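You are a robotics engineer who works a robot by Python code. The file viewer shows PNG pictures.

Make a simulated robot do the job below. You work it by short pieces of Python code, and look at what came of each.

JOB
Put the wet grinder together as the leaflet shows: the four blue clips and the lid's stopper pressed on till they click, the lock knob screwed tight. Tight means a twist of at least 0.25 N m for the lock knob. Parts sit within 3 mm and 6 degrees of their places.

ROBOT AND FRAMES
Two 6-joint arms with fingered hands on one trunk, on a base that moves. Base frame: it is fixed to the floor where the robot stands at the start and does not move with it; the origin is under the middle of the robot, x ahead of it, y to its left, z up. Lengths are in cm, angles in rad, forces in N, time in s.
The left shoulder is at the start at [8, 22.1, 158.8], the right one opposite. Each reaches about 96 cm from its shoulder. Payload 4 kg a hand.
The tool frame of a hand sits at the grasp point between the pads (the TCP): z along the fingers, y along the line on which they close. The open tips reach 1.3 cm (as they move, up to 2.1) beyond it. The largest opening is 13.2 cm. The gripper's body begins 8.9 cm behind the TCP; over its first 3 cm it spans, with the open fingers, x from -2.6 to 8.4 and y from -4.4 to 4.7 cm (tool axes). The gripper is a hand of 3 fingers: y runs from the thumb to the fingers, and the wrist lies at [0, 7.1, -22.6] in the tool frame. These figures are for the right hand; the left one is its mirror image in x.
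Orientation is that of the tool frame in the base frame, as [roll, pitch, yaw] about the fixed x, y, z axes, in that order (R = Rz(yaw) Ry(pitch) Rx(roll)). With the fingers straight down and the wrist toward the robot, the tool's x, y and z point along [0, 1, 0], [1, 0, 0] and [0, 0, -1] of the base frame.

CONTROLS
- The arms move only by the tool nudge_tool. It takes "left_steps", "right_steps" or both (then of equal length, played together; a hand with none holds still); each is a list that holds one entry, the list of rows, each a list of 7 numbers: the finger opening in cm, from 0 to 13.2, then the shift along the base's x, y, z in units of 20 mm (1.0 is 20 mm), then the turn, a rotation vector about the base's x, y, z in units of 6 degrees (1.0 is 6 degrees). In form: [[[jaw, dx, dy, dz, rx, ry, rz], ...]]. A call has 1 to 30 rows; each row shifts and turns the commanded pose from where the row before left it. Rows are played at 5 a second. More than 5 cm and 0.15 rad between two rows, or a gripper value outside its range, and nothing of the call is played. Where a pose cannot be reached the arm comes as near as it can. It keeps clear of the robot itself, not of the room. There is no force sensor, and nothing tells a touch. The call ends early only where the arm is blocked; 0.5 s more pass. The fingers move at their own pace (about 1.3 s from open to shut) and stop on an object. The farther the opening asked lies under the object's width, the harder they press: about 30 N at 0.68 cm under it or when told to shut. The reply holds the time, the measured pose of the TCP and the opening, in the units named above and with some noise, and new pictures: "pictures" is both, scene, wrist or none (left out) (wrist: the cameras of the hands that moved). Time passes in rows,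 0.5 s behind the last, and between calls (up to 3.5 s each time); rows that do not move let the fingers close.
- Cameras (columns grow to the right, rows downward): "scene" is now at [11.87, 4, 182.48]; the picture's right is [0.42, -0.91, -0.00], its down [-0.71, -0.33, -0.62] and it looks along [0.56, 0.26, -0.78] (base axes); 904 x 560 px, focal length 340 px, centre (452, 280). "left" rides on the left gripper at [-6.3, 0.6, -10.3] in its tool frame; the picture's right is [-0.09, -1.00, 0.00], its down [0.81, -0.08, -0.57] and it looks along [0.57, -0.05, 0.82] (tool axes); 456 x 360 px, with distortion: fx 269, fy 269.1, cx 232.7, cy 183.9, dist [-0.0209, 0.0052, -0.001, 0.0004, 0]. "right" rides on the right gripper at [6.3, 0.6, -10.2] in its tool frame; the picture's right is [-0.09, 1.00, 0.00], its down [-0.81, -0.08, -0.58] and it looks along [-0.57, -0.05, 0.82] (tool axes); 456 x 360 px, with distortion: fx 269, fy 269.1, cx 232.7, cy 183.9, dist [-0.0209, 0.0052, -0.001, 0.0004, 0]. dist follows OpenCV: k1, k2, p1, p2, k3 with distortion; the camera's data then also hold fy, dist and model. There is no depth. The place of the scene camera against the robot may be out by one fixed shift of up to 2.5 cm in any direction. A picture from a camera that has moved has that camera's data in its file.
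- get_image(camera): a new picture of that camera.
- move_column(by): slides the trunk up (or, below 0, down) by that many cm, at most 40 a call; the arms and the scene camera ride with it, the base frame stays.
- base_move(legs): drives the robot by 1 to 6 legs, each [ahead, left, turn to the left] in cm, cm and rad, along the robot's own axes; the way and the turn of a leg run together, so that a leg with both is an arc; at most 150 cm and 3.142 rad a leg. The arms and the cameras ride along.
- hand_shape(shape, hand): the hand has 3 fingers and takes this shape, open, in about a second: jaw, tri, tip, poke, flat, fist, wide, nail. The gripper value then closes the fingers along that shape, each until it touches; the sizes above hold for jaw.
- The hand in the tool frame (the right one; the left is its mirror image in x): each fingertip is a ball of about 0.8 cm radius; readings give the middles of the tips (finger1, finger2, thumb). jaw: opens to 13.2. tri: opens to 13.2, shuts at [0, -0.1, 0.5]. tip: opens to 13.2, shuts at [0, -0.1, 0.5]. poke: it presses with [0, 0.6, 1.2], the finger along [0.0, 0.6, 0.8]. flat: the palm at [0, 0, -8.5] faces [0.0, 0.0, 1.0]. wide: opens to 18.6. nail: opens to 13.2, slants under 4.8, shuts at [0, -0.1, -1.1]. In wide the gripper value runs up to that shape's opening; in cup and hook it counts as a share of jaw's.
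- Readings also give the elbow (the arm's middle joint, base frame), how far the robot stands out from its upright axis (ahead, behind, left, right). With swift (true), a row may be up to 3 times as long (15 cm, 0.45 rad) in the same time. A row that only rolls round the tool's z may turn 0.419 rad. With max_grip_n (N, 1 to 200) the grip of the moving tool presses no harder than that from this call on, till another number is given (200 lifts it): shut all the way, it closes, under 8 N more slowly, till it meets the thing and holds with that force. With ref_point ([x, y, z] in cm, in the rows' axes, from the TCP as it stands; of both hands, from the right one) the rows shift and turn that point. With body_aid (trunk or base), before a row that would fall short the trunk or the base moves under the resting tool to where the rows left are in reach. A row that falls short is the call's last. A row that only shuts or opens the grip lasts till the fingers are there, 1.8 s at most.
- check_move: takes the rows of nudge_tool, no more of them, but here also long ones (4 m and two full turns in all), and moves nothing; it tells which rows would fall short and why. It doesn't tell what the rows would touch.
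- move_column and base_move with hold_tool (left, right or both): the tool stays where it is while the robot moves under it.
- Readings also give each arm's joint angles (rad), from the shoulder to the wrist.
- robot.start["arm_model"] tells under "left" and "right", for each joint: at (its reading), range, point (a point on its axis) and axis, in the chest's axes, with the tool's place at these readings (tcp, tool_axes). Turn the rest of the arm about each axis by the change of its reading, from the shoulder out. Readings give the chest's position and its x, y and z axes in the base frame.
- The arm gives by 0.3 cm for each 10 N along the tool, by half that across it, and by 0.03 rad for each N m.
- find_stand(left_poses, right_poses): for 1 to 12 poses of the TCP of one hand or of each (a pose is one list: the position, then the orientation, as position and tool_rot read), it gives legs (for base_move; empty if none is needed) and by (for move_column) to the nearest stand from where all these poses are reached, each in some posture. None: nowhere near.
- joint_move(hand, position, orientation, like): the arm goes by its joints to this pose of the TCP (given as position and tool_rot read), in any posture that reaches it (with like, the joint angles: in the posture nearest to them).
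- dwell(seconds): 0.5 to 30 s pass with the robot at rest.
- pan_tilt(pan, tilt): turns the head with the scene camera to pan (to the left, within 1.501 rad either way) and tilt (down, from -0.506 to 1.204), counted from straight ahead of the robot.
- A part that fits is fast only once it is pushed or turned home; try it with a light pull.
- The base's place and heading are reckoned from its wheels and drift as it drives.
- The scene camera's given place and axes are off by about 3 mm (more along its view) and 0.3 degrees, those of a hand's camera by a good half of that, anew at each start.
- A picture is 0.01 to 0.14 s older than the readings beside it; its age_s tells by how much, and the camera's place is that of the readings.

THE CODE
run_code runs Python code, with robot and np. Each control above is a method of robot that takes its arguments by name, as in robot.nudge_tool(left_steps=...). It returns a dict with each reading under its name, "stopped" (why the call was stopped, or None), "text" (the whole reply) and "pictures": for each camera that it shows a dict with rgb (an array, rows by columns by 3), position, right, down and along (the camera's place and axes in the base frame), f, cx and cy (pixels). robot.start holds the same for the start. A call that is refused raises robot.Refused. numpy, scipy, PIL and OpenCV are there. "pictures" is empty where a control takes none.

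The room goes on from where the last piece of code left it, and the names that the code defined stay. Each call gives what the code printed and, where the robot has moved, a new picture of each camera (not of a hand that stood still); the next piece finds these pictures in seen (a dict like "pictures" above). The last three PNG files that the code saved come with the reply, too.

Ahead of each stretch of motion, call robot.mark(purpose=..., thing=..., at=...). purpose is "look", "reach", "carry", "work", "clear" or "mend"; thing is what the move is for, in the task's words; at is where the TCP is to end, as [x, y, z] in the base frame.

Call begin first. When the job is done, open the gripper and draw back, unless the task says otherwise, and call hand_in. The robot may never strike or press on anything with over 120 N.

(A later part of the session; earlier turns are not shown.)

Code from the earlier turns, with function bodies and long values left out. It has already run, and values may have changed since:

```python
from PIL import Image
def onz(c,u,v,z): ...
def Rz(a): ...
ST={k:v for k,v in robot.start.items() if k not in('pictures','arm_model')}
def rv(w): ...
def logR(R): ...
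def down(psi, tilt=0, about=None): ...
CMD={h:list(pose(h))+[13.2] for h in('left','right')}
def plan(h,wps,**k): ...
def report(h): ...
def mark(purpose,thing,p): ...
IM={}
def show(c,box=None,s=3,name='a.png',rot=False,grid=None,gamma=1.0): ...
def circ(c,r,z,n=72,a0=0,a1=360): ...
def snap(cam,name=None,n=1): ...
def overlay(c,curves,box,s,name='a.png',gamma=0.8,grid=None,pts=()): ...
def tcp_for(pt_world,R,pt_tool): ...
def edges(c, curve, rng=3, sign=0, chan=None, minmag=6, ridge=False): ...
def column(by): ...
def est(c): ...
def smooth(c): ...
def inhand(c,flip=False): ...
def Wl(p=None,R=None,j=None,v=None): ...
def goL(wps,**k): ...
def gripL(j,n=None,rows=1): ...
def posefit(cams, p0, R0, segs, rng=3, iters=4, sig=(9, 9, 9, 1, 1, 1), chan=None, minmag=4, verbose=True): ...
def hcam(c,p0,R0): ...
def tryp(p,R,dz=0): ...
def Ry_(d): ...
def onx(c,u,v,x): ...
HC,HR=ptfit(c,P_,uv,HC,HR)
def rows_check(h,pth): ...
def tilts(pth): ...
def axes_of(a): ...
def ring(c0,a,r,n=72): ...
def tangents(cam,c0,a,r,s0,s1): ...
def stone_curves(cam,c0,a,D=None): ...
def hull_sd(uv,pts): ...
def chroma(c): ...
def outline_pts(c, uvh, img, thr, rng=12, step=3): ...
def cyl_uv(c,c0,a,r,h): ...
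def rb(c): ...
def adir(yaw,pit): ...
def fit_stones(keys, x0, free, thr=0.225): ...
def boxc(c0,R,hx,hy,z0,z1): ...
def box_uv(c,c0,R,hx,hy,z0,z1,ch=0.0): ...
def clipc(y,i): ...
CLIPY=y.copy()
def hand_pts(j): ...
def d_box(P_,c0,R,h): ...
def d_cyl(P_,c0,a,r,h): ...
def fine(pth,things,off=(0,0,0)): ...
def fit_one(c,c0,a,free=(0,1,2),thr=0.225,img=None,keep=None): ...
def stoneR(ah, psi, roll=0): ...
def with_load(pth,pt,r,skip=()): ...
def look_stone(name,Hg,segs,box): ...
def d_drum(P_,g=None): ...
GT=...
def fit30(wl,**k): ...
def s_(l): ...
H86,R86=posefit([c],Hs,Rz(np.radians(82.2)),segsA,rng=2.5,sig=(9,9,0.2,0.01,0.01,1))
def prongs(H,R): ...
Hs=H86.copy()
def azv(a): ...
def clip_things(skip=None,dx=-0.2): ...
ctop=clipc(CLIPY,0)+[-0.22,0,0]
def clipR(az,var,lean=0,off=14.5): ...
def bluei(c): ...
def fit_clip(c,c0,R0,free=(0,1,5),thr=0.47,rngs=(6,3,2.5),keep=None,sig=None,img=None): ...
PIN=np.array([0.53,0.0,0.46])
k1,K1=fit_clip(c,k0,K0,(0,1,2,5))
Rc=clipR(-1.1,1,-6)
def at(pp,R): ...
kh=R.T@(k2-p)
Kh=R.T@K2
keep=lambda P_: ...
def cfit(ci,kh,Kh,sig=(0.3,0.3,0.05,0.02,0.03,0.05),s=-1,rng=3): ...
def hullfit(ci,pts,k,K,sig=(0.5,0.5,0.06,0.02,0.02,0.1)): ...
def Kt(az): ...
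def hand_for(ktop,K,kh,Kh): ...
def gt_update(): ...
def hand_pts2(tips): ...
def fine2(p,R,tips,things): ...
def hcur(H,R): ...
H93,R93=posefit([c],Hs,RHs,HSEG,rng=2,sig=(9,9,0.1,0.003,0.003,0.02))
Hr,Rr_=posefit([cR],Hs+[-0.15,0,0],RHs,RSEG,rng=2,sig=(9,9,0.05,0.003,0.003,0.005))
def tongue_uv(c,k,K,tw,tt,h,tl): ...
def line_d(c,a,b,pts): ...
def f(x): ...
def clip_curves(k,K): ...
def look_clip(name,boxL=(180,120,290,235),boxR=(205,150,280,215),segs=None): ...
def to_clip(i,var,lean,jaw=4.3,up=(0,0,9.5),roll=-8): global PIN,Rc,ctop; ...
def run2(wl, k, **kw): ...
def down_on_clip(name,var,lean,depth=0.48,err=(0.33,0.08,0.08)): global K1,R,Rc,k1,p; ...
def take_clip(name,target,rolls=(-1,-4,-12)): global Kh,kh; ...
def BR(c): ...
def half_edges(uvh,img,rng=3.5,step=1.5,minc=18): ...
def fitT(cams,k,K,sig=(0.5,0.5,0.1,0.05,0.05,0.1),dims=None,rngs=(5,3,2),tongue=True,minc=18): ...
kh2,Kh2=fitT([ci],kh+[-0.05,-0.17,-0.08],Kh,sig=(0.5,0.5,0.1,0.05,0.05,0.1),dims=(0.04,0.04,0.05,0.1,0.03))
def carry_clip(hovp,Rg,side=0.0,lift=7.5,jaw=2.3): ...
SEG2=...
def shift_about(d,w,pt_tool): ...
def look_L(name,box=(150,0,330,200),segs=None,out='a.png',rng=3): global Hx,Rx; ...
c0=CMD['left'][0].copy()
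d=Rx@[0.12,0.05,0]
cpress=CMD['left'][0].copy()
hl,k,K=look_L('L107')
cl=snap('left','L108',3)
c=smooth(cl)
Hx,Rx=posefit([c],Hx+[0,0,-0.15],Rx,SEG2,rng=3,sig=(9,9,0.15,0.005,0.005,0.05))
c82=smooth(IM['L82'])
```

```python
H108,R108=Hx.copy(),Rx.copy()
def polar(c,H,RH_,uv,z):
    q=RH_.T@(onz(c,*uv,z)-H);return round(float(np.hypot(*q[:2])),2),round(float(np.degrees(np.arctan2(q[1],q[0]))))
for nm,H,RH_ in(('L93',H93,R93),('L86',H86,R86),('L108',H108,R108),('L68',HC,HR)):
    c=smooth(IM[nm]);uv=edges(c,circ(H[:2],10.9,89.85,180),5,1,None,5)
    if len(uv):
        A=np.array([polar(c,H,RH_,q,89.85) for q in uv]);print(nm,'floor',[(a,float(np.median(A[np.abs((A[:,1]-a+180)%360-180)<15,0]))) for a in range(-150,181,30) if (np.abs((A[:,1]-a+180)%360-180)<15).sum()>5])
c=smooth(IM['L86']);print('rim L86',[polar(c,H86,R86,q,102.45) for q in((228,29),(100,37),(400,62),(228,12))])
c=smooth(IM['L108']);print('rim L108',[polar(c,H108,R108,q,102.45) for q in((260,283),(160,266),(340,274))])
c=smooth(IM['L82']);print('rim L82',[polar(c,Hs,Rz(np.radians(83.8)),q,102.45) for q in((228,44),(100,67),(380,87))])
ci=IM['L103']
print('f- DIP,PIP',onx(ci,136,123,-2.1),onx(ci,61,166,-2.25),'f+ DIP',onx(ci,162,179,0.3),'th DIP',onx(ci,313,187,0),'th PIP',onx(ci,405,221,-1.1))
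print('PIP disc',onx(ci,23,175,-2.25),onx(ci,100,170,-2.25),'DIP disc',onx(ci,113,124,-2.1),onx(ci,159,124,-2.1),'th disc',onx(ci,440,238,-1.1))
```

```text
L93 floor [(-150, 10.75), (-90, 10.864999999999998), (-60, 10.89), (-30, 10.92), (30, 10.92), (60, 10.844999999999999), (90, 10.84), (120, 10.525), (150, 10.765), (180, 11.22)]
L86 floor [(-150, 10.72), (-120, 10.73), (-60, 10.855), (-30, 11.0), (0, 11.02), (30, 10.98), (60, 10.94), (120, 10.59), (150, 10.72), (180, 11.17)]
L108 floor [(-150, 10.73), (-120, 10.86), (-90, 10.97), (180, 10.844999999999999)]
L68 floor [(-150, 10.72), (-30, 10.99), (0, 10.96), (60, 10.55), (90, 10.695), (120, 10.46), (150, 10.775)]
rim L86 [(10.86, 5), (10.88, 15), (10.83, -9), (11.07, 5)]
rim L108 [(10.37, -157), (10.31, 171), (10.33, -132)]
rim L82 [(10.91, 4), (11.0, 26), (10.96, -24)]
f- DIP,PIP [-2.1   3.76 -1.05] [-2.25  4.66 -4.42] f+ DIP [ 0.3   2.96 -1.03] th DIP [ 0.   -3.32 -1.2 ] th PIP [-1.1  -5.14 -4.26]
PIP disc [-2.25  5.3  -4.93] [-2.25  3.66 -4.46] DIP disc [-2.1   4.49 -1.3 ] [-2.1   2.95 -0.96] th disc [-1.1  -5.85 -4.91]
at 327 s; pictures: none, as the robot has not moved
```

```python
def hand_pts3(tips):
    out=[]
    for nm,t in zip(('f-','f+','th'),tips):
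        s=np.sign(t[1]);a=abs(t[1]);th=nm=='th'
        dip=(np.interp(a,[1.0,1.3,2.35,3.3,4.95],[2.75,2.96,3.76,4.6,5.72])-(0.15 if th else 0),np.interp(a,[1.0,2.35,3.3,4.95],[-1.0,-1.08,-1.35,-1.55]))
        pip=(np.interp(a,[1.0,2.35,3.3,4.95],[4.1,4.6,5.1,5.67])+(0.55 if th else 0),-4.5);mcp=(3.0,-9.0)
        for A,B,r0,r1,n in(((a,t[2]),dip,0.8,0.85,7),(dip,pip,0.85,1.0,8),(pip,mcp,1.05,1.1,8)):
            for u in np.linspace(0,1,n): out.append((nm,np.array([t[0],s*(A[0]+(B[0]-A[0])*u),A[1]+(B[1]-A[1])*u]),r0+(r1-r0)*u))
    n,P_,r=hand_pts(3);m=np.array([k in('cam','palm') for k in n])
    return [o[0] for o in out]+[k for k in n if k in('cam','palm')],np.vstack([[o[1] for o in out],P_[m]]),np.r_[[o[2] for o in out],r[m]]
def fine3(p,R,tips,things):
    nm,Pt,r=hand_pts3(tips);Pw=Pt@R.T+p;return {k:(round(float((f(Pw)-r).min()),2),nm[(f(Pw)-r).argmin()],int((f(Pw)-r).argmin())%23) for k,f in things.items()}
Hs=np.array([61.8,-63.12,95.76]);HYAW=84.0;RHs=Rz(np.radians(HYAW));gt_update()
def d_drum(P_):
    rr=np.linalg.norm(P_[:,:2]-Hs[:2],axis=1);dr=np.maximum(10.78-rr,rr-11.15);dz=P_[:,2]-102.4
    return np.hypot(np.maximum(dr,0),np.maximum(dz,0))+np.minimum(np.maximum(dr,dz),0)
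GT['drum']=d_drum;GT['clipRi']=lambda P_:d_box(P_,Hs+RHs@[-2.7,0,0.6],RHs,[0.59,1.68,0.62])
sub={k:GT[k] for k in('drum','stones','forks')}
def tipsv(var,y,yf,zf): return [(-1.2,y if var<0 else yf,0.58 if var<0 else zf),(1.2,y if var>0 else yf,0.58 if var>0 else zf),(0,-y+0.12,0.4)]
for off in(6,8.5,11,14.5):
    for lean in(10,14,18,22):
        R=clipR(HYAW+90,-1,lean,off);p=tcp_for(Hs+RHs@[9.06,0,1.22-0.52],R,[-0.6,0.06,0.49])
        print(off,lean,fine3(p,R,tipsv(-1,2.32,1.2,0.3),sub),'open',fine3(p,R,tipsv(-1,2.75,2.75,0.5),sub)['drum'])
```

```text
6 10 {'drum': (0.08, 'th', 15), 'stones': (0.01, 'f+', 0), 'forks': (0.09, 'f-', 0)} open (-0.05, 'th', 15)
6 14 {'drum': (0.27, 'f-', 0), 'stones': (-0.12, 'f+', 0), 'forks': (0.11, 'f-', 0)} open (0.2, 'f-', 0)
6 18 {'drum': (0.27, 'f-', 0), 'stones': (-0.25, 'f+', 0), 'forks': (0.09, 'th', 0)} open (0.2, 'f-', 0)
6 22 {'drum': (0.27, 'f-', 0), 'stones': (-0.37, 'f+', 0), 'forks': (0.06, 'th', 0)} open (0.2, 'f-', 0)
8.5 10 {'drum': (-0.11, 'th', 15), 'stones': (-0.02, 'f+', 0), 'forks': (0.08, 'f-', 0)} open (-0.24, 'th', 15)
8.5 14 {'drum': (0.18, 'th', 15), 'stones': (-0.15, 'f+', 0), 'forks': (0.09, 'f-', 0)} open (0.05, 'th', 15)
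8.5 18 {'drum': (0.36, 'f-', 0), 'stones': (-0.28, 'f+', 0), 'forks': (0.11, 'f-', 0)} open (0.31, 'f-', 0)
8.5 22 {'drum': (0.36, 'f-', 0), 'stones': (-0.41, 'f+', 0), 'forks': (0.1, 'th', 0)} open (0.31, 'f-', 0)
11 10 {'drum': (-0.29, 'th', 15), 'stones': (-0.04, 'f+', 0), 'forks': (0.07, 'f-', 0)} open (-0.43, 'th', 15)
11 14 {'drum': (0.0, 'th', 15), 'stones': (-0.18, 'f+', 0), 'forks': (0.08, 'f-', 0)} open (-0.14, 'th', 15)
11 18 {'drum': (0.29, 'th', 15), 'stones': (-0.31, 'f+', 0), 'forks': (0.09, 'f-', 0)} open (0.15, 'th', 15)
11 22 {'drum': (0.45, 'f-', 0), 'stones': (-0.44, 'f+', 0), 'forks': (0.1, 'f-', 0)} open (0.41, 'f-', 0)
14.5 10 {'drum': (-0.54, 'th', 15), 'stones': (-0.08, 'f+', 0), 'forks': (0.05, 'f-', 0)} open (-0.68, 'th', 15)
14.5 14 {'drum': (-0.24, 'th', 15), 'stones': (-0.21, 'f+', 0), 'forks': (0.06, 'f-', 0)} open (-0.38, 'th', 15)
14.5 18 {'drum': (0.06, 'th', 15), 'stones': (-0.35, 'f+', 0), 'forks': (0.06, 'f-', 0)} open (-0.09, 'th', 15)
14.5 22 {'drum': (0.35, 'th', 15), 'stones': (-0.49, 'f+', 0), 'forks': (0.06, 'f-', 0)} open (0.2, 'th', 15)
at 327 s; pictures: none, as the robot has not moved
```

```python
OFF=7.5
_clipR=lambda az,var,lean=0,off=None: rv(azv(az)*np.radians(lean*var))@down(az-var*(OFF if off is None else off))
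clipR=_clipR
for i,var in((2,-1),(1,1)):
    for dz in(0,-1.5,2):
        R=clipR(-0.8,var,15);print(i,dz,s_(tryp(tcp_for(clipc(CLIPY,i)+[-0.6,0,-0.6],R,[0.6*var,0,0.46]),R,dz)))
for u,var in((9.06,-1),(-9.06,1)):
    R=clipR(HYAW+90,var,15);print(u,[(dz,s_(tryp(tcp_for(Hs+RHs@[u,0,0.7],R,[0.6*var,0,0.49])-[0.3,0,1.0],R,dz))) for dz in(0,-1.5,-3,-4.5)])
wl,pc=to_clip(2,-1,15,jaw=4.4,up=(0,2.0,5.5))
print(fine3(pc,Rc,tipsv(-1,3.0,3.0,0.5),clip_things()),fine3(pc,Rc,tipsv(-1,2.32,2.32,0.5),clip_things()))
```

```text
2 0 [(0.4, -1.79, -0.58)]
2 -1.5 [(0.6, -1.91, -0.6)]
2 2 []
1 0 [(1.06, -1.89, -0.34)]
1 -1.5 [(1.13, -1.94, -0.37)]
1 2 [(0.95, -1.82, -0.3)]
9.06 [(0, [(0.61, -1.2, -1.99)]), (-1.5, [(0.71, -1.25, -2.04)]), (-3, [(0.79, -1.3, -2.09)]), (-4.5, [(0.86, -1.33, -2.12)])]
-9.06 [(0, []), (-1.5, [(0.28, -0.59, -1.85)]), (-3, [(0.51, -0.7, -1.98)]), (-4.5, [(0.62, -0.77, -2.03)])]
grip [([1.22, 0.64, 0.4, -0.16, -1.79, -0.58], 0.22, 4)]
hover [([1.26, 0.4, 0.91, -0.12, -1.95, -0.67], 0.06, 4)]
left rows 33 ikerr 0.18@28 margins [0.6  1.09 0.47 2.24 0.   1.08] maxdq 0.23 qend [ 1.26  0.4   0.91 -0.12 -1.95 -0.67] {'shaft': (1.9, 'tip', 0), 'gdrum': (3.4, 'tip', 6), 'cup': (3.2, 'tip', 14), 'clips': (0.9, 'tip', 32)}
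[ 6.  6. 18. 24. 28. 31. 30. 29. 27. 23. 18.] (np.float64(5.7), 'wrist', 'tip', 0)
{'drum': (2.91, 'f+', 0), 'shaft': (2.62, 'th', 0), 'hub': (4.16, 'th', 0), 'rails': (8.31, 'th', 0), 'forks': (4.21, 'th', 0), 'stones': (4.71, 'th', 0), 'clipLi': (5.39, 'th', 0), 'clipRi': (2.99, 'th', 0)}
{'wip': (8.78, 'th', 1), 'bush': (6.64, 'th', 9), 'clip1': (3.01, 'f-', 9), 'clip2': (1.45, 'f+', 9), 'rail': (2.2, 'f+', 9)}
free rows 33 in 30: step 4.117302282244125 0.13684172947966744
True
{'rail': (0.57, 'f+', 0), 'bush': (6.6, 'th', 0), 'clip1': (2.55, 'f-', 0), 'clip2': (0.44, 'f-', 0)}
{'rail': (0.59, 'f+', 0), 'wip': (10.72, 'cam', 0), 'bush': (6.77, 'th', 4), 'clip1': (2.55, 'f-', 0), 'clip2': (0.46, 'f-', 0)} {'rail': (-0.07, 'f+', 0), 'wip': (10.72, 'cam', 0), 'bush': (6.96, 'th', 6), 'clip1': (2.28, 'f-', 0), 'clip2': (-0.21, 'f-', 0)}
at 327 s; pictures: none, as the robot has not moved
```

```python
wl,pc=to_clip(2,-1,15,jaw=4.4,up=(0,2.0,5.5),roll=-14)
mark('reach','third blue clip',pc)
r=goL(wl,n=30,minclr=0.4)
cl=snap('left','L109',3);c=smooth(cl)
k0,K0=fit_clip(c,ctop,Rz(CLIPY[4]))
overlay(c,boxc(k0,K0,1.68,0.51,-1.3,0),(130,40,330,230),5,'a.png',gamma=0.8)
```

```text
grip [([1.22, 0.64, 0.4, -0.16, -1.79, -0.58], 0.22, 4)]
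hover [([1.29, 0.33, 1.03, -0.08, -1.91, -0.71], 0.1, 4)]
left rows 33 ikerr 0.00@17 margins [0.56 1.08 0.46 2.24 0.05 1.08] maxdq 0.23 qend [ 1.29  0.33  1.03 -0.08 -1.91 -0.71] {'shaft': (1.9, 'tip', 0), 'gdrum': (3.4, 'tip', 6), 'cup': (3.1, 'tip', 13), 'clips': (1.0, 'tip', 32)}
[ 6.  6. 18. 25. 29. 32. 32. 32. 31. 27. 22.] (np.float64(5.7), 'wrist', 'tip', 0)
{'drum': (2.91, 'f+', 0), 'shaft': (2.62, 'th', 0), 'hub': (4.15, 'th', 0), 'rails': (8.31, 'th', 0), 'forks': (4.21, 'th', 0), 'stones': (4.7, 'th', 0), 'clipLi': (5.39, 'th', 0), 'clipRi': (2.99, 'th', 0)}
{'wip': (8.66, 'th', 1), 'rail': (2.28, 'th', 9), 'bush': (6.61, 'th', 9), 'clip1': (3.2, 'f-', 9), 'clip2': (1.23, 'th', 9)}
free rows 33 in 30: step 4.102295735844821 0.13562919871902923
True
{'rail': (0.57, 'f+', 0), 'bush': (6.6, 'th', 0), 'clip1': (2.55, 'f-', 0), 'clip2': (0.44, 'f-', 0)}
left rows 30 ikerr 0.00@21 margins [0.56 1.08 0.46 2.24 0.05 1.09] maxdq 0.23 qend [ 1.29  0.33  1.03 -0.08 -1.91 -0.71] {'shaft': (1.9, 'tip', 0), 'gdrum': (3.5, 'tip', 5), 'cup': (3.1, 'tip', 12), 'clips': (1.0, 'tip', 29)}
mutual (np.float64(5.7), 'wrist', 'tip', 0)
left at [56.86 13.25 87.14] err [0.3  0.06 0.31] rot [ 0.11  0.06 -0.01] jaw 4.33 t 334.4
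clip [57.13 12.53 84.78] [ 0.    0.   -2.08] 72 0.38
at 334 s; pictures: scene, left, a.png
```

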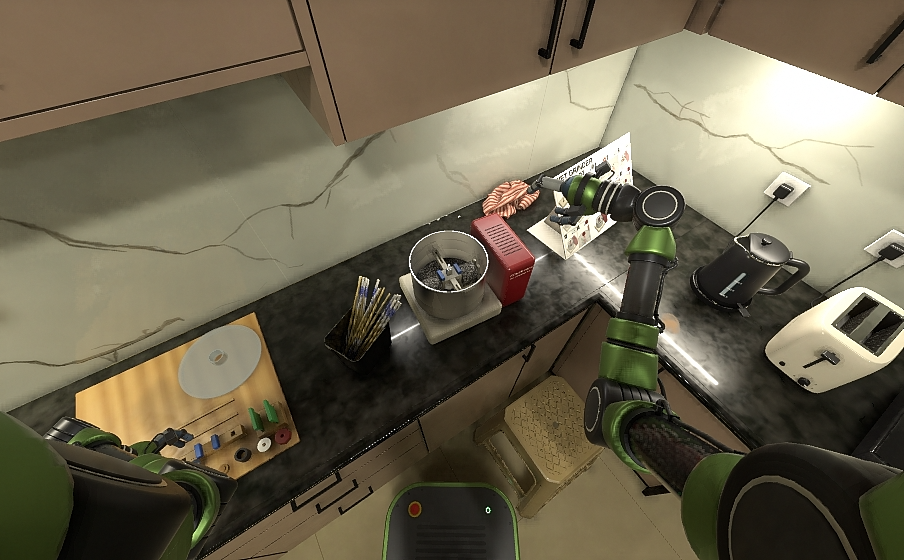

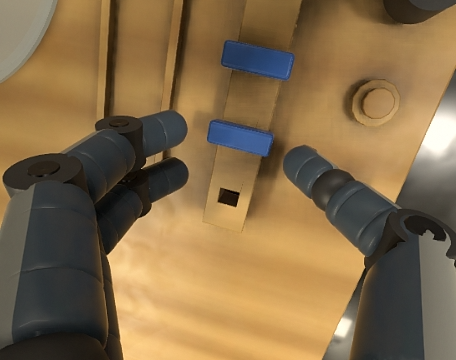

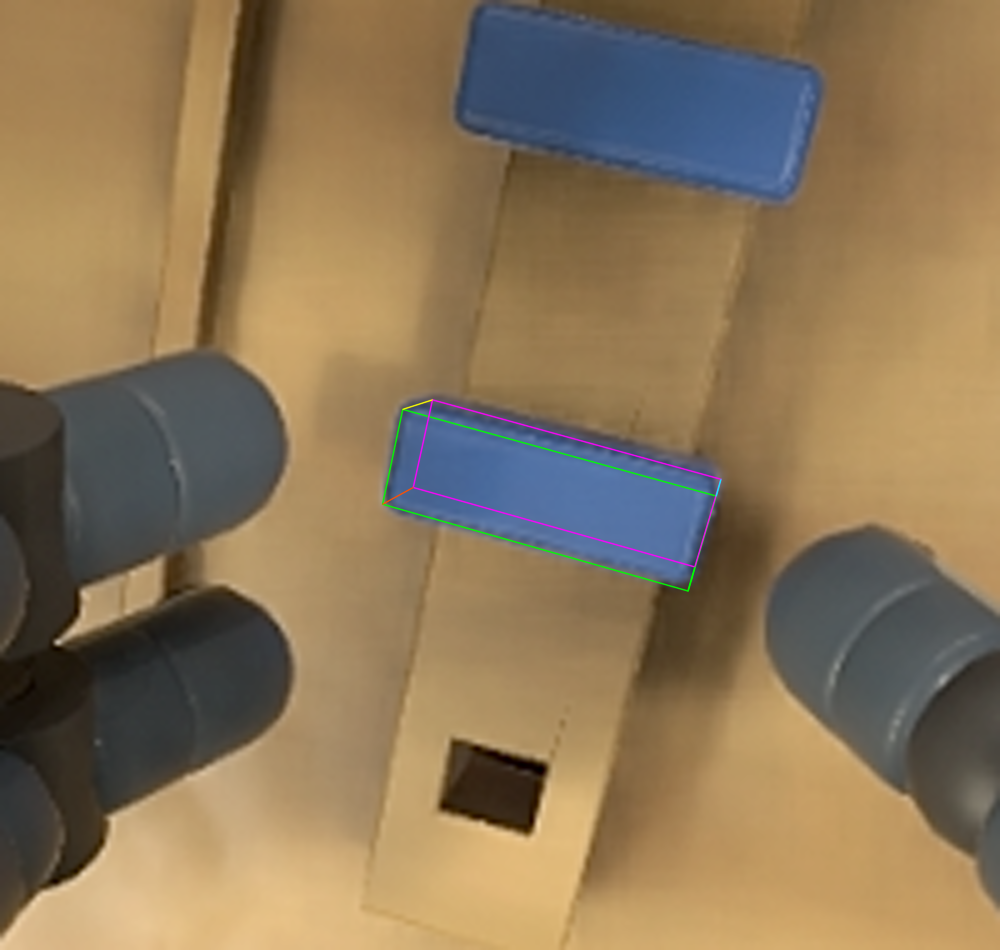

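```python
k0,K0=fitT([c],k0,K0,sig=(1,1,0.03,0.002,0.002,0.1),tongue=False)
def down_on_clip(name,var,lean,depth=0.48,err=(0.33,0.08,0.1),midroll=-4):
    global Rc,k1,K1,p,R
    az=np.degrees(np.arctan2(K0[1,0],K0[0,0]));Rc=clipR(az,var,lean);pc=tcp_for(k0-[0,0,depth],Rc,PIN)-np.array(err)
    wl=[Wl(pc+[-0.03,0,1.0],Ry_(midroll)@Rc,None,0.8),Wl(pc,Rc,None,0.5)]
    print(fine(plan('left',wl),{'clip':lambda P_:d_box(P_,k0-[0,0,0.62],K0,[1.66,0.59,0.62]),'rail':clip_things()['rail']},np.array(err)))
    goL(wl,skip=('clips',),minclr=0.8)
    cl=snap('left',name,3);c=smooth(cl);p,R=est(cl)
    k1,K1=fitT([c],k0,K0,sig=(1,1,0.1,0.002,0.002,0.1),tongue=False);q=R.T@(k1-[0,0,depth]-p);print('pinch point',q,'want',PIN,R.T@K1[:,0])
    overlay(c,clip_curves(k1,K1)[:6],(130,90,330,230),6,'a.png',gamma=0.7,grid=10);return R@(q-PIN)
d=down_on_clip('L110',-1,15);print(d)
```

```text
T [57.15 12.48 84.79] [0.02 0.01 1.68] [1.66 0.59 1.24 1.73 0.42] [(100, 0)] med 0.38
{'clip': (0.56, 'f-', 4), 'rail': (0.58, 'f+', 6)}
{'clip': (0.56, 'f-', 4), 'rail': (0.58, 'f+', 6)}
left rows 7 ikerr 0.00@1 margins [0.59 1.49 0.42 2.71 0.09 2.3 ] maxdq 0.14 qend [ 1.21  0.61  0.45 -0.16 -1.82 -0.57] {'counter': (2.2, 'tip', 6)}
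left at [56.88 13.19 84.59] err [0.14 0.03 0.11] rot [-0.03  0.03 -0.22] jaw 4.33 t 336.2
T [57.04 12.39 84.88] [0.01 0.01 0.04] [1.66 0.59 1.24 1.73 0.42] [(109, 0)] med 0.25
pinch point [-0.69  0.11  0.34] want [-0.67  0.    0.46] [-0.13  0.99 -0.  ]
[0.11 0.03 0.12]
at 336 s; pictures: scene, left, a.png
```

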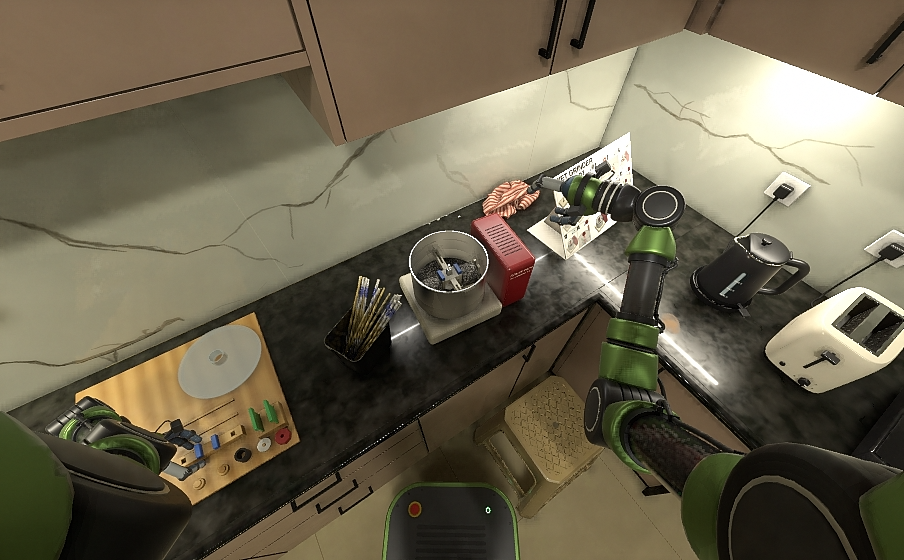

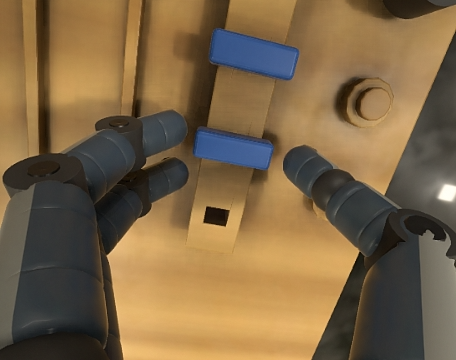

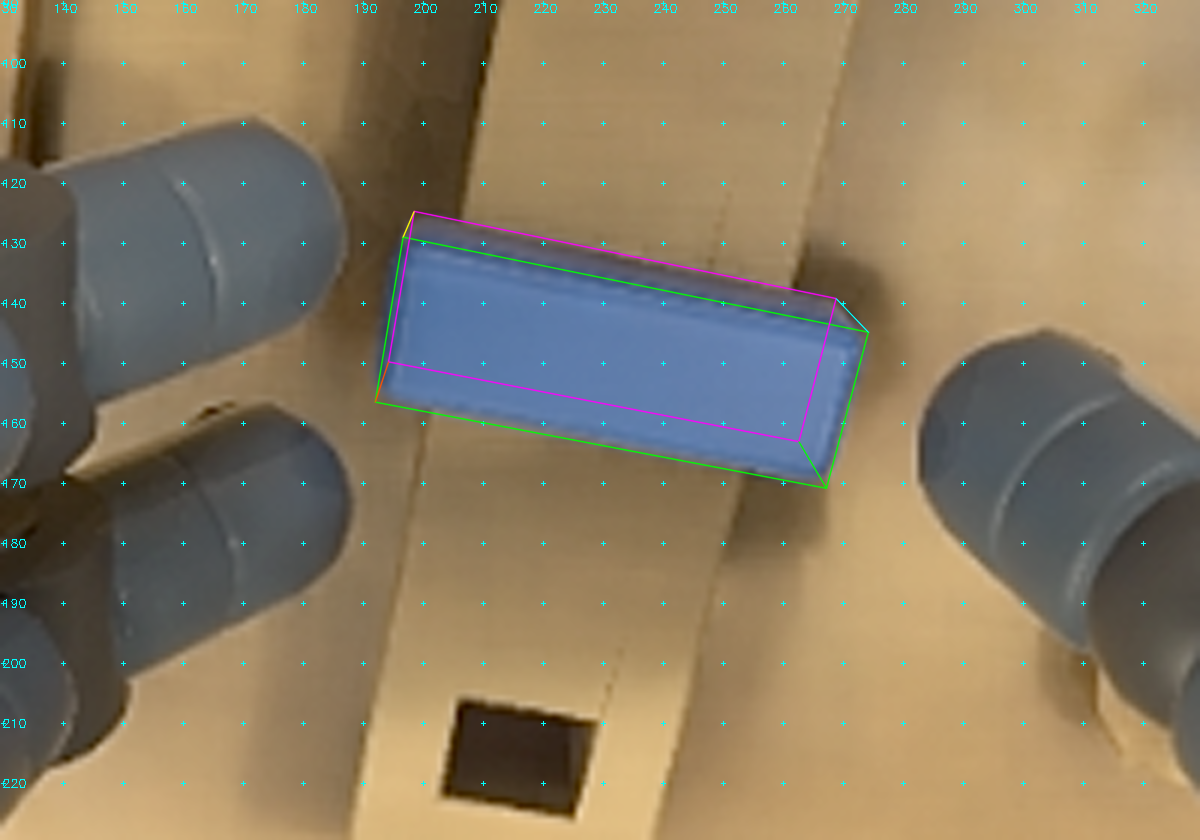

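```python
def take_clip(name,target,rolls=(-1,-4,-12),j=2.3):
    global kh,Kh,kh2,Kh2
    gripL(j,18)
    cl=snap('left',name+'a',3);ci=inhand(cl)
    mark('carry','blue clip',target)
    kh,Kh=fitT([ci],R.T@(k1-p)+[0,0.05,0],R.T@K1,sig=(0.5,0.5,0.05,0.01,0.01,0.1),tongue=False)
    pp=CMD['left'][0]+Rc@PIN
    wl=[Wl(*at(pp+[0,0,1.2],Ry_(rolls[0])@Rc),None,0.6),Wl(*at(pp+[-0.05,0,2.3],Ry_(rolls[1])@Rc),None,0.8),Wl(*at(pp+[-0.1,0,4.5],Ry_(rolls[2])@Rc),None,1.2)]
    goL(wl,skip=('clips',),minclr=0.8)
    cl=snap('left',name,3);ci2=inhand(cl);print(ST['left_fingertips'])
    kh2,Kh2=fitT([ci2],kh,Kh,sig=(0.5,0.5,0.06,0.03,0.03,0.1));print(Kh2)
    Image.fromarray(np.hstack([overlay(c_,clip_curves(k_,K_),(170,100,300,210),6,None,gamma=0.7,grid=10) for c_,k_,K_ in((ci,kh,Kh),(ci2,kh2,Kh2))])).save('a.png');return ci2
ci=take_clip('L111',Hs+RHs@[9.06,0,1.2],(-4,-10,-20),2.4);CLEFT=[1]
```

```text
grip 2.93 [[-1.2, 2.38, 0.66], [1.18, 2.19, 0.46], [0.05, -2.06, 0.28]] None t 337.5
T [-0.77  0.12 -0.17] [0.21 0.45 4.75] [1.66 0.59 1.24 1.73 0.42] [(117, 0)] med 0.22
left rows 8 ikerr 0.00@3 margins [0.55 1.39 0.48 2.71 0.06 2.25] maxdq 0.15 qend [ 1.32  0.24  1.22 -0.03 -1.93 -0.75] {'counter': (2.4, 'tip', 0)}
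left at [56.86 13.23 89.14] err [0.31 0.07 0.2 ] rot [-0.05  0.   -0.3 ] jaw 2.54 t 339.7
[[-1.2, 2.38, 0.66], [1.21, 1.24, 0.2], [0.05, -2.06, 0.28]]
T [-0.84  0.16 -0.18] [ 0.51  1.6  -0.51] [1.66 0.59 1.24 1.73 0.42] [(124, 0)] med 0.12
[[-0.2   0.94 -0.29]
 [ 0.98  0.2  -0.04]
 [ 0.02 -0.29 -0.96]]
at 340 s; pictures: scene, left, a.png
```

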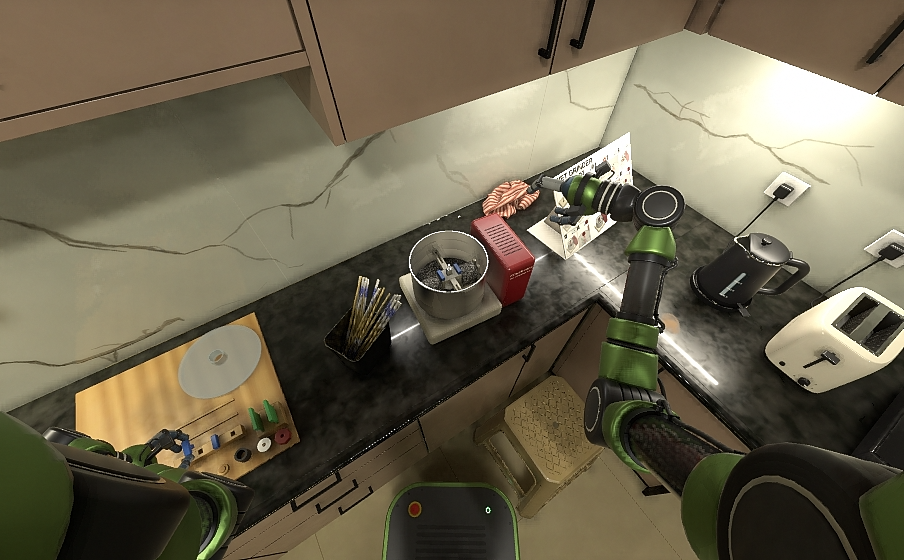

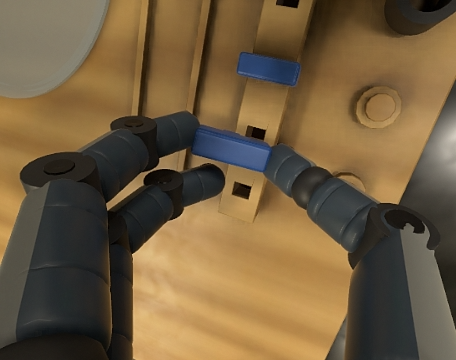

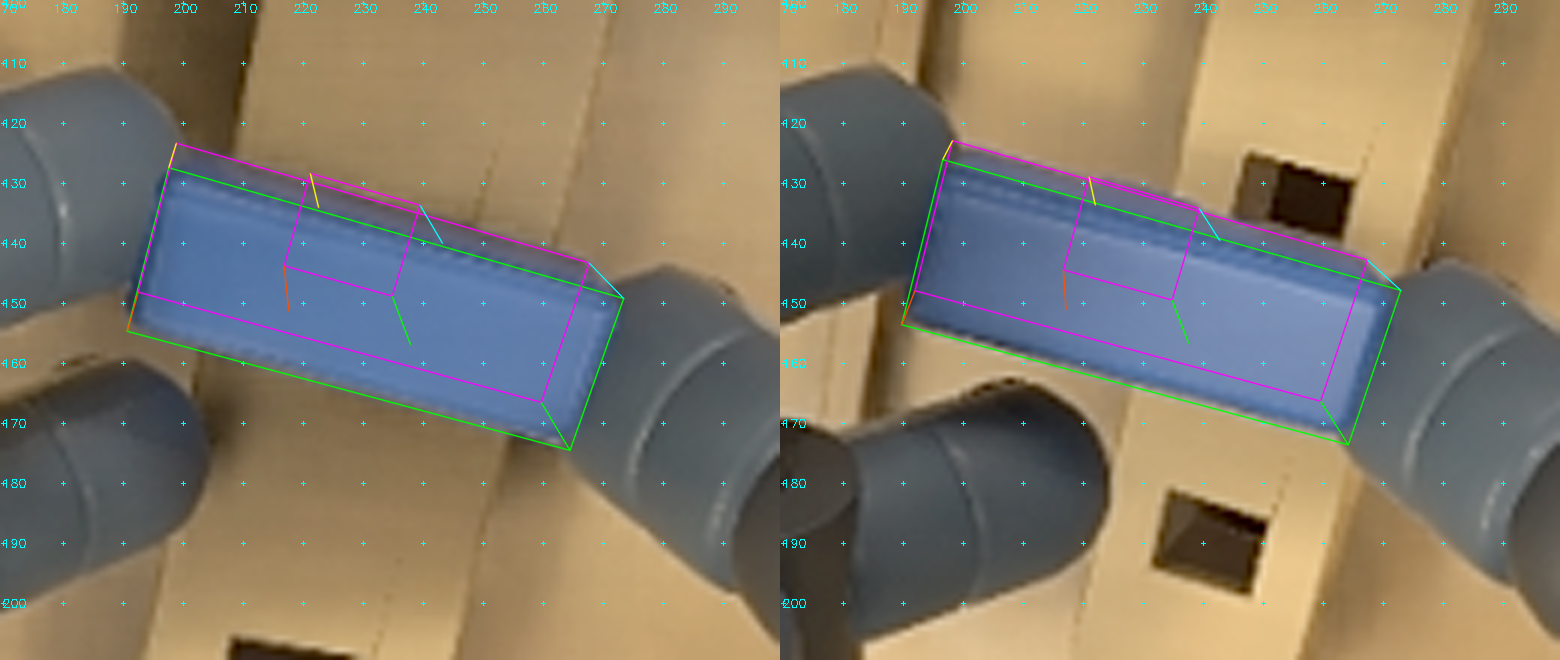

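```python
Kh2=rv(Kh[:,0]*np.radians(0.0))@Rz(np.radians(-0.5))@Kh;kh2=kh+[-0.02,0.04,0]
overlay(ci,clip_curves(kh2,Kh2),(170,100,300,210),7,'a.png',gamma=0.7)
tips=ST['left_fingertips']
for tilt in(0,2,4):
  for yw in(0,-2,-3.5):
    Kq=rv(RHs[:,1]*np.radians(-tilt))@Kt(HYAW+90+yw)
    pf,Rg=hand_for(Hs+RHs@[9.03-1.2*np.sin(np.radians(tilt)),0,1.24],Kq,kh2,Kh2);pf=pf-Rg@[-0.07,0,0]*0
    print(tilt,yw,np.round(np.degrees(np.arccos(-Rg[2,2])),1),fine3(pf+Rg@[-0.07,0,0],Rg,tips,sub),s_(tryp(pf-[0.3,0,1],Rg)))
```

```text
0 0 15.5 {'drum': (0.03, 'th', 15), 'stones': (-0.28, 'f+', 0), 'forks': (-0.11, 'f-', 0)} [(0.45, -1.2, -1.87)]
0 -2 15.5 {'drum': (0.2, 'th', 15), 'stones': (-0.26, 'f+', 0), 'forks': (-0.11, 'f-', 0)} [(0.51, -1.2, -1.92)]
0 -3.5 15.5 {'drum': (0.3, 'f-', 0), 'stones': (-0.25, 'f+', 0), 'forks': (-0.12, 'f-', 0)} [(0.55, -1.19, -1.95)]
2 0 17.5 {'drum': (0.19, 'th', 15), 'stones': (-0.34, 'f+', 0), 'forks': (-0.1, 'f-', 0)} [(0.21, -1.15, -1.78)]
2 -2 17.5 {'drum': (0.36, 'th', 15), 'stones': (-0.33, 'f+', 0), 'forks': (-0.1, 'f-', 0)} [(0.35, -1.17, -1.86)]
2 -3.5 17.5 {'drum': (0.32, 'f-', 0), 'stones': (-0.31, 'f+', 0), 'forks': (-0.11, 'f-', 0)} [(0.42, -1.18, -1.91)]
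4 0 19.5 {'drum': (0.34, 'th', 15), 'stones': (-0.41, 'f+', 0), 'forks': (-0.09, 'f-', 0)} []
4 -2 19.5 {'drum': (0.39, 'f-', 0), 'stones': (-0.39, 'f+', 0), 'forks': (-0.09, 'f-', 0)} []
4 -3.5 19.5 {'drum': (0.33, 'f-', 0), 'stones': (-0.38, 'f+', 0), 'forks': (-0.1, 'f-', 0)} []
at 340 s; pictures: a.png
```

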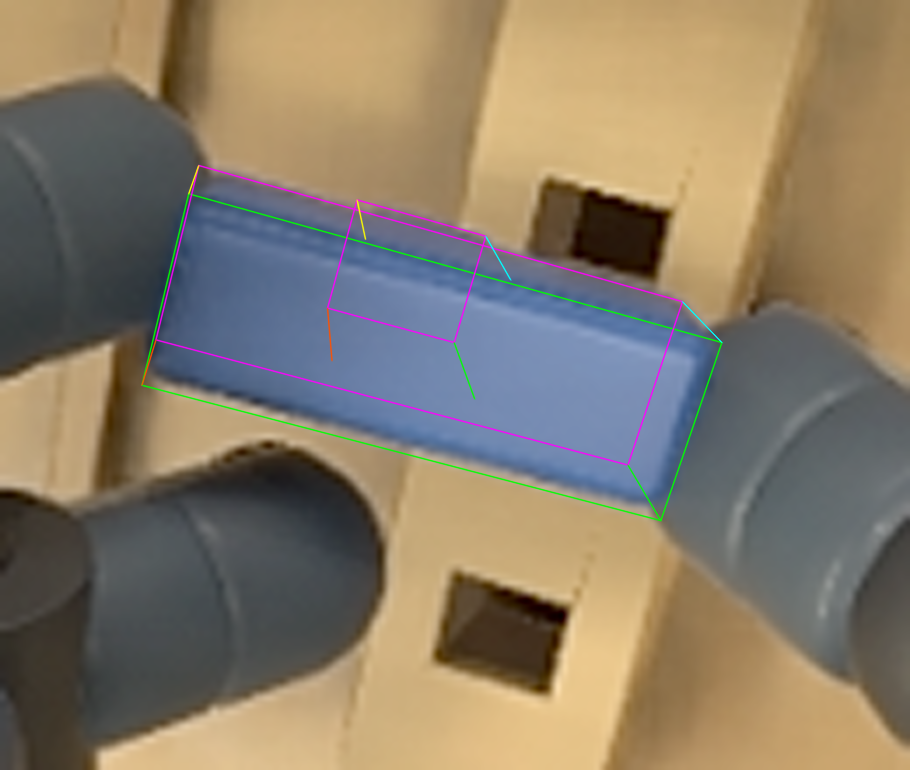

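```python
Kq=rv(RHs[:,1]*np.radians(-1))@Kt(HYAW+90-1.5)
pf,Rg=hand_for(Hs+RHs@[9.03,0,1.24],Kq,kh2,Kh2)
hovp=pf+[0,0,2.7]+RHs@[-0.9,0,0]-[0.3,0.08,0.18]
wl=carry_clip(hovp,Rg,side=-1.5,lift=7.0,jaw=2.4)
r=goL(wl,n=30,minclr=-0.5)
cl=snap('left','L112',3);cr=snap('right','R112',3);c=smooth(cl);p,R=est(cl);print(ST['left_fingertips'])
overlay(c,hcur(Hs,RHs)+clip_curves(p+R@kh2,R@Kh2),None,2.4,'a.png',gamma=0.7,grid=20)
print(RHs.T@(p+R@kh2-Hs))
cR=smooth(cr);overlay(cR,hcur(Hr,RHs)+clip_curves(Hr+(p+R@kh2-Hs),R@Kh2),(170,150,280,260),9,'b.png',gamma=0.9)
```

```text
left rows 34 ikerr 0.00@32 margins [0.56 1.13 0.49 2.05 0.06 0.86] maxdq 0.20 qend [-0.4   0.77  0.63 -0.81 -1.3  -1.99] {'clips': (2.4, 'tip', 0), 'gdrum': (0.9, 'fing', 33)}
[25. 26. 26. 24. 23. 21. 17. 11.  7. 13. 17. 17.] (np.float64(7.1), 'wrist', 'tip', 28)
load {'cup': 3.0, 'shaft': 4.4, 'gdrum': 0.6, 'clips': 0.9}
free rows 34 in 30: step 3.785907895496621 0.14110221745668225
True
{'drum': (1.31, 'th', 9), 'shaft': (4.53, 'f+', 8), 'clipLi': (2.24, 'f+', 9), 'hub': (3.69, 'f+', 9), 'forks': (2.38, 'th', 9), 'stones': (2.07, 'f+', 9), 'clipRi': (7.11, 'f+', 9), 'rails': (6.03, 'f+', 9)}
left rows 30 ikerr 0.00@28 margins [0.56 1.13 0.49 2.05 0.06 0.85] maxdq 0.23 qend [-0.4   0.77  0.63 -0.81 -1.3  -1.99] {'clips': (2.5, 'tip', 0), 'gdrum': (0.9, 'fing', 29)}
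left at [ 62.85 -55.8   99.18] err [0.27 0.02 0.03] rot [ 0.17 -0.01 -0.09] jaw 2.57 t 347.3
[[-1.24, 2.25, 0.62], [1.19, 1.67, 0.41], [0.01, -2.25, 0.4]]
[8.17 0.1  3.79]
at 347 s; pictures: scene, left, a.png, b.png
```

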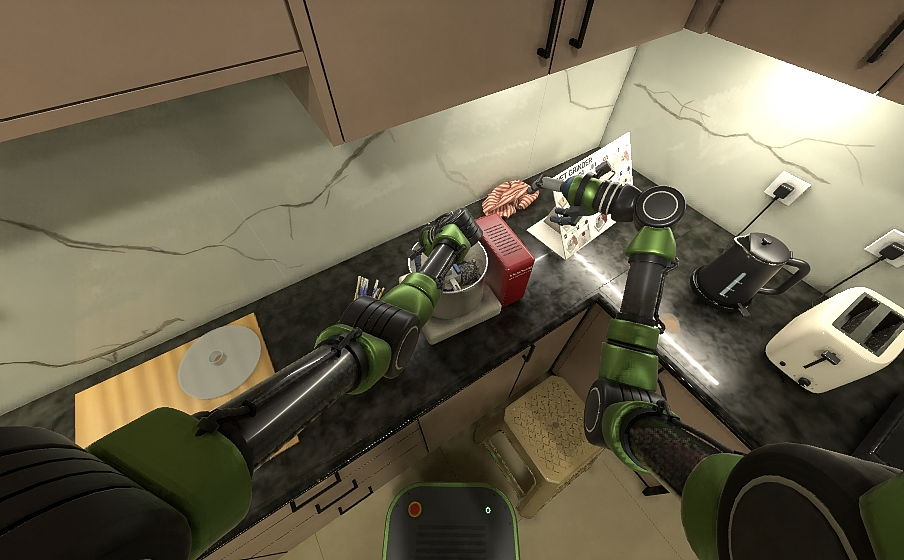

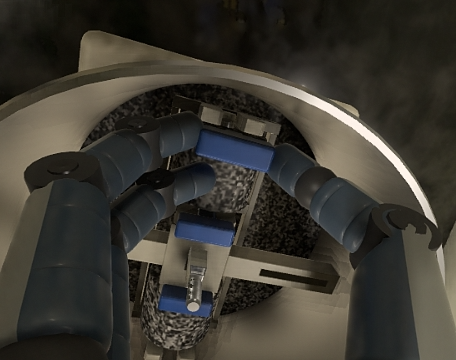

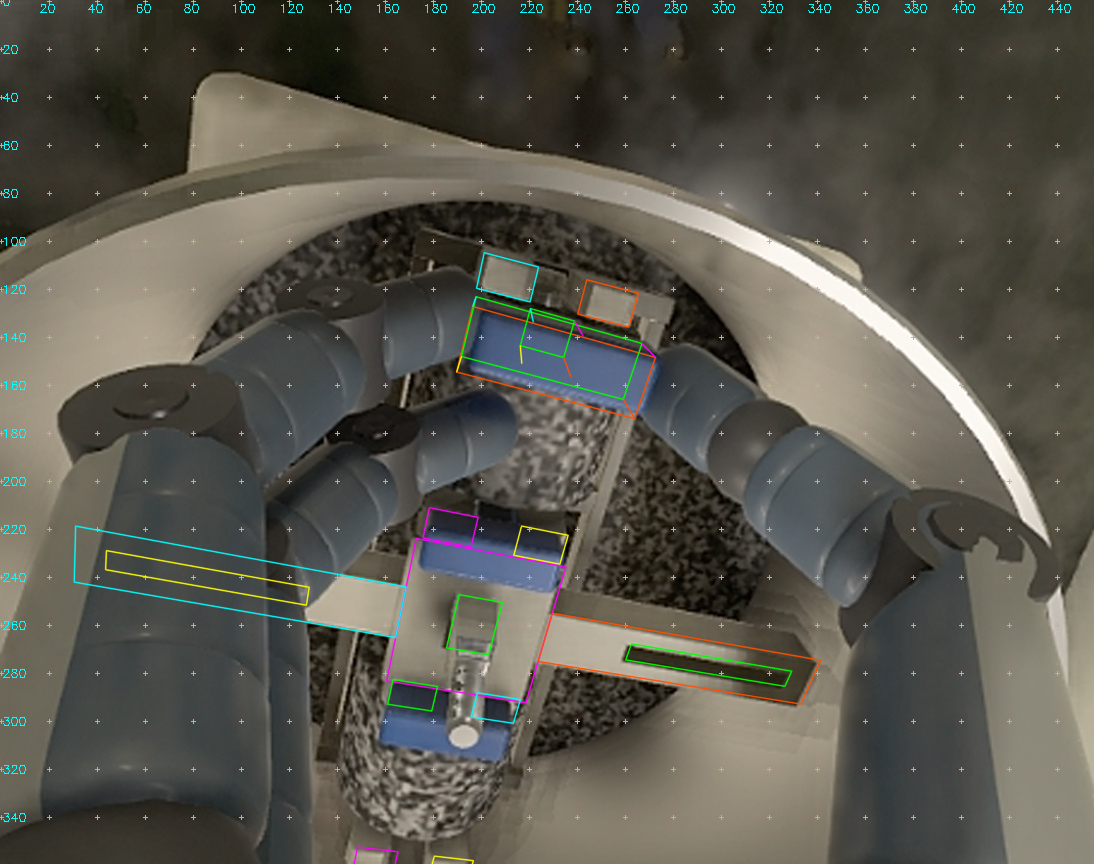

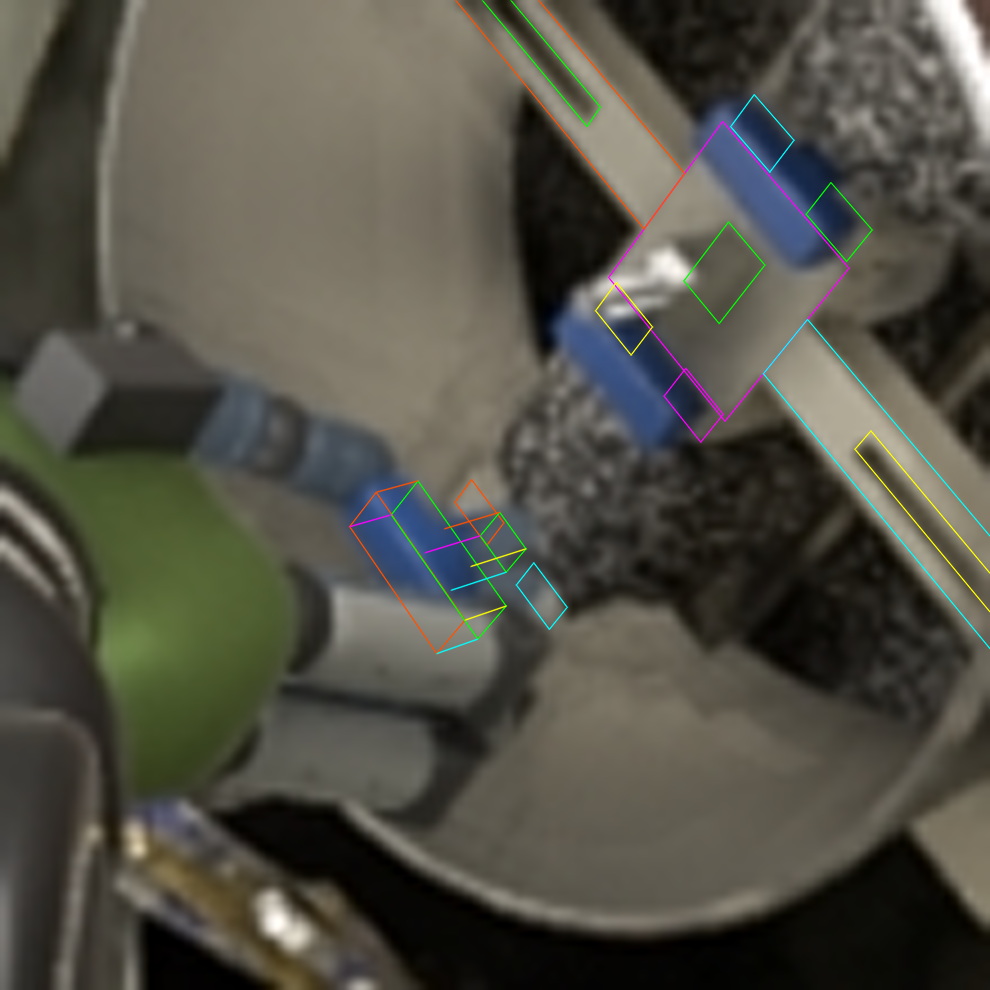

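```python
def prong_segs(s):
    o=[]
    for t in(1,-1): o+=[((s*9.46,t*0.85,0),(s*9.46,t*1.6,0),0),((s*8.7,t*0.85,0),(s*8.7,t*1.6,0),0),((s*8.8,t*0.77,0),(s*9.35,t*0.77,0),0),((s*8.8,t*1.66,0),(s*9.35,t*1.66,0),0)]
    return o
SEG3=[((s*0.8,-2.3,0),(s*0.8,-9,0),0) for s in(1,-1)]+[((s*0.275,-4.6,0),(s*0.275,-9,0),0) for s in(1,-1)]+[((s*0.8,2.3,0),(s*0.8,4,0),0) for s in(1,-1)]+[((s*0.9,t*1.98,0),(s*2.0,t*1.98,0),0) for s in(1,-1) for t in(1,-1)]
Hx,Rx=posefit([c],Hs,RHs,SEG3+prong_segs(1),rng=2,sig=(9,9,0.15,0.005,0.005,0.05))
ci=inhand(cl);kh2,Kh2=fitT([ci],kh2+[0,-0.15,0.03],Kh2,sig=(0.5,0.5,0.06,0.02,0.02,0.1),minc=12)
hl=hcam(c,Hx,Rx);k=Rx.T@(p+R@kh2-Hx);K=Rx.T@R@Kh2
print(k,'tongue tip',k+K@[0,0,-2.97],'yaw',np.degrees(np.arctan2(Rx[1,0],Rx[0,0])),np.degrees(logR(K@Kt(90).T)))
overlay(hl,hcur(np.zeros(3),np.eye(3))+clip_curves(k,K),(170,80,300,190),8,'a.png',gamma=0.7)
show(hl,(170,80,300,190),8,'b.png',gamma=0.6)
print([polar(c,Hx,Rx,q,102.4) for q in((200,73),(260,84),(320,110),(400,185),(430,235),(100,85),(40,103))])
```

```text
posefit [ 61.67 -63.12  95.78] turn [ 0.08  0.   -0.63] n 171 med 0.10
T [-0.79 -0.03 -0.13] [ 0.07  0.02 -0.01] [1.66 0.59 1.24 1.73 0.42] [(85, 0)] med 0.10
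[ 8.23 -0.12  3.74] tongue tip [ 8.29 -0.12  0.77] yaw 83.36589900043415 [-0.04 -1.11 -0.97]
[(10.87, 10), (10.88, 1), (10.82, -10), (10.63, -32), (10.78, -46), (10.67, 25), (10.66, 35)]
at 347 s; pictures: a.png, b.png
```

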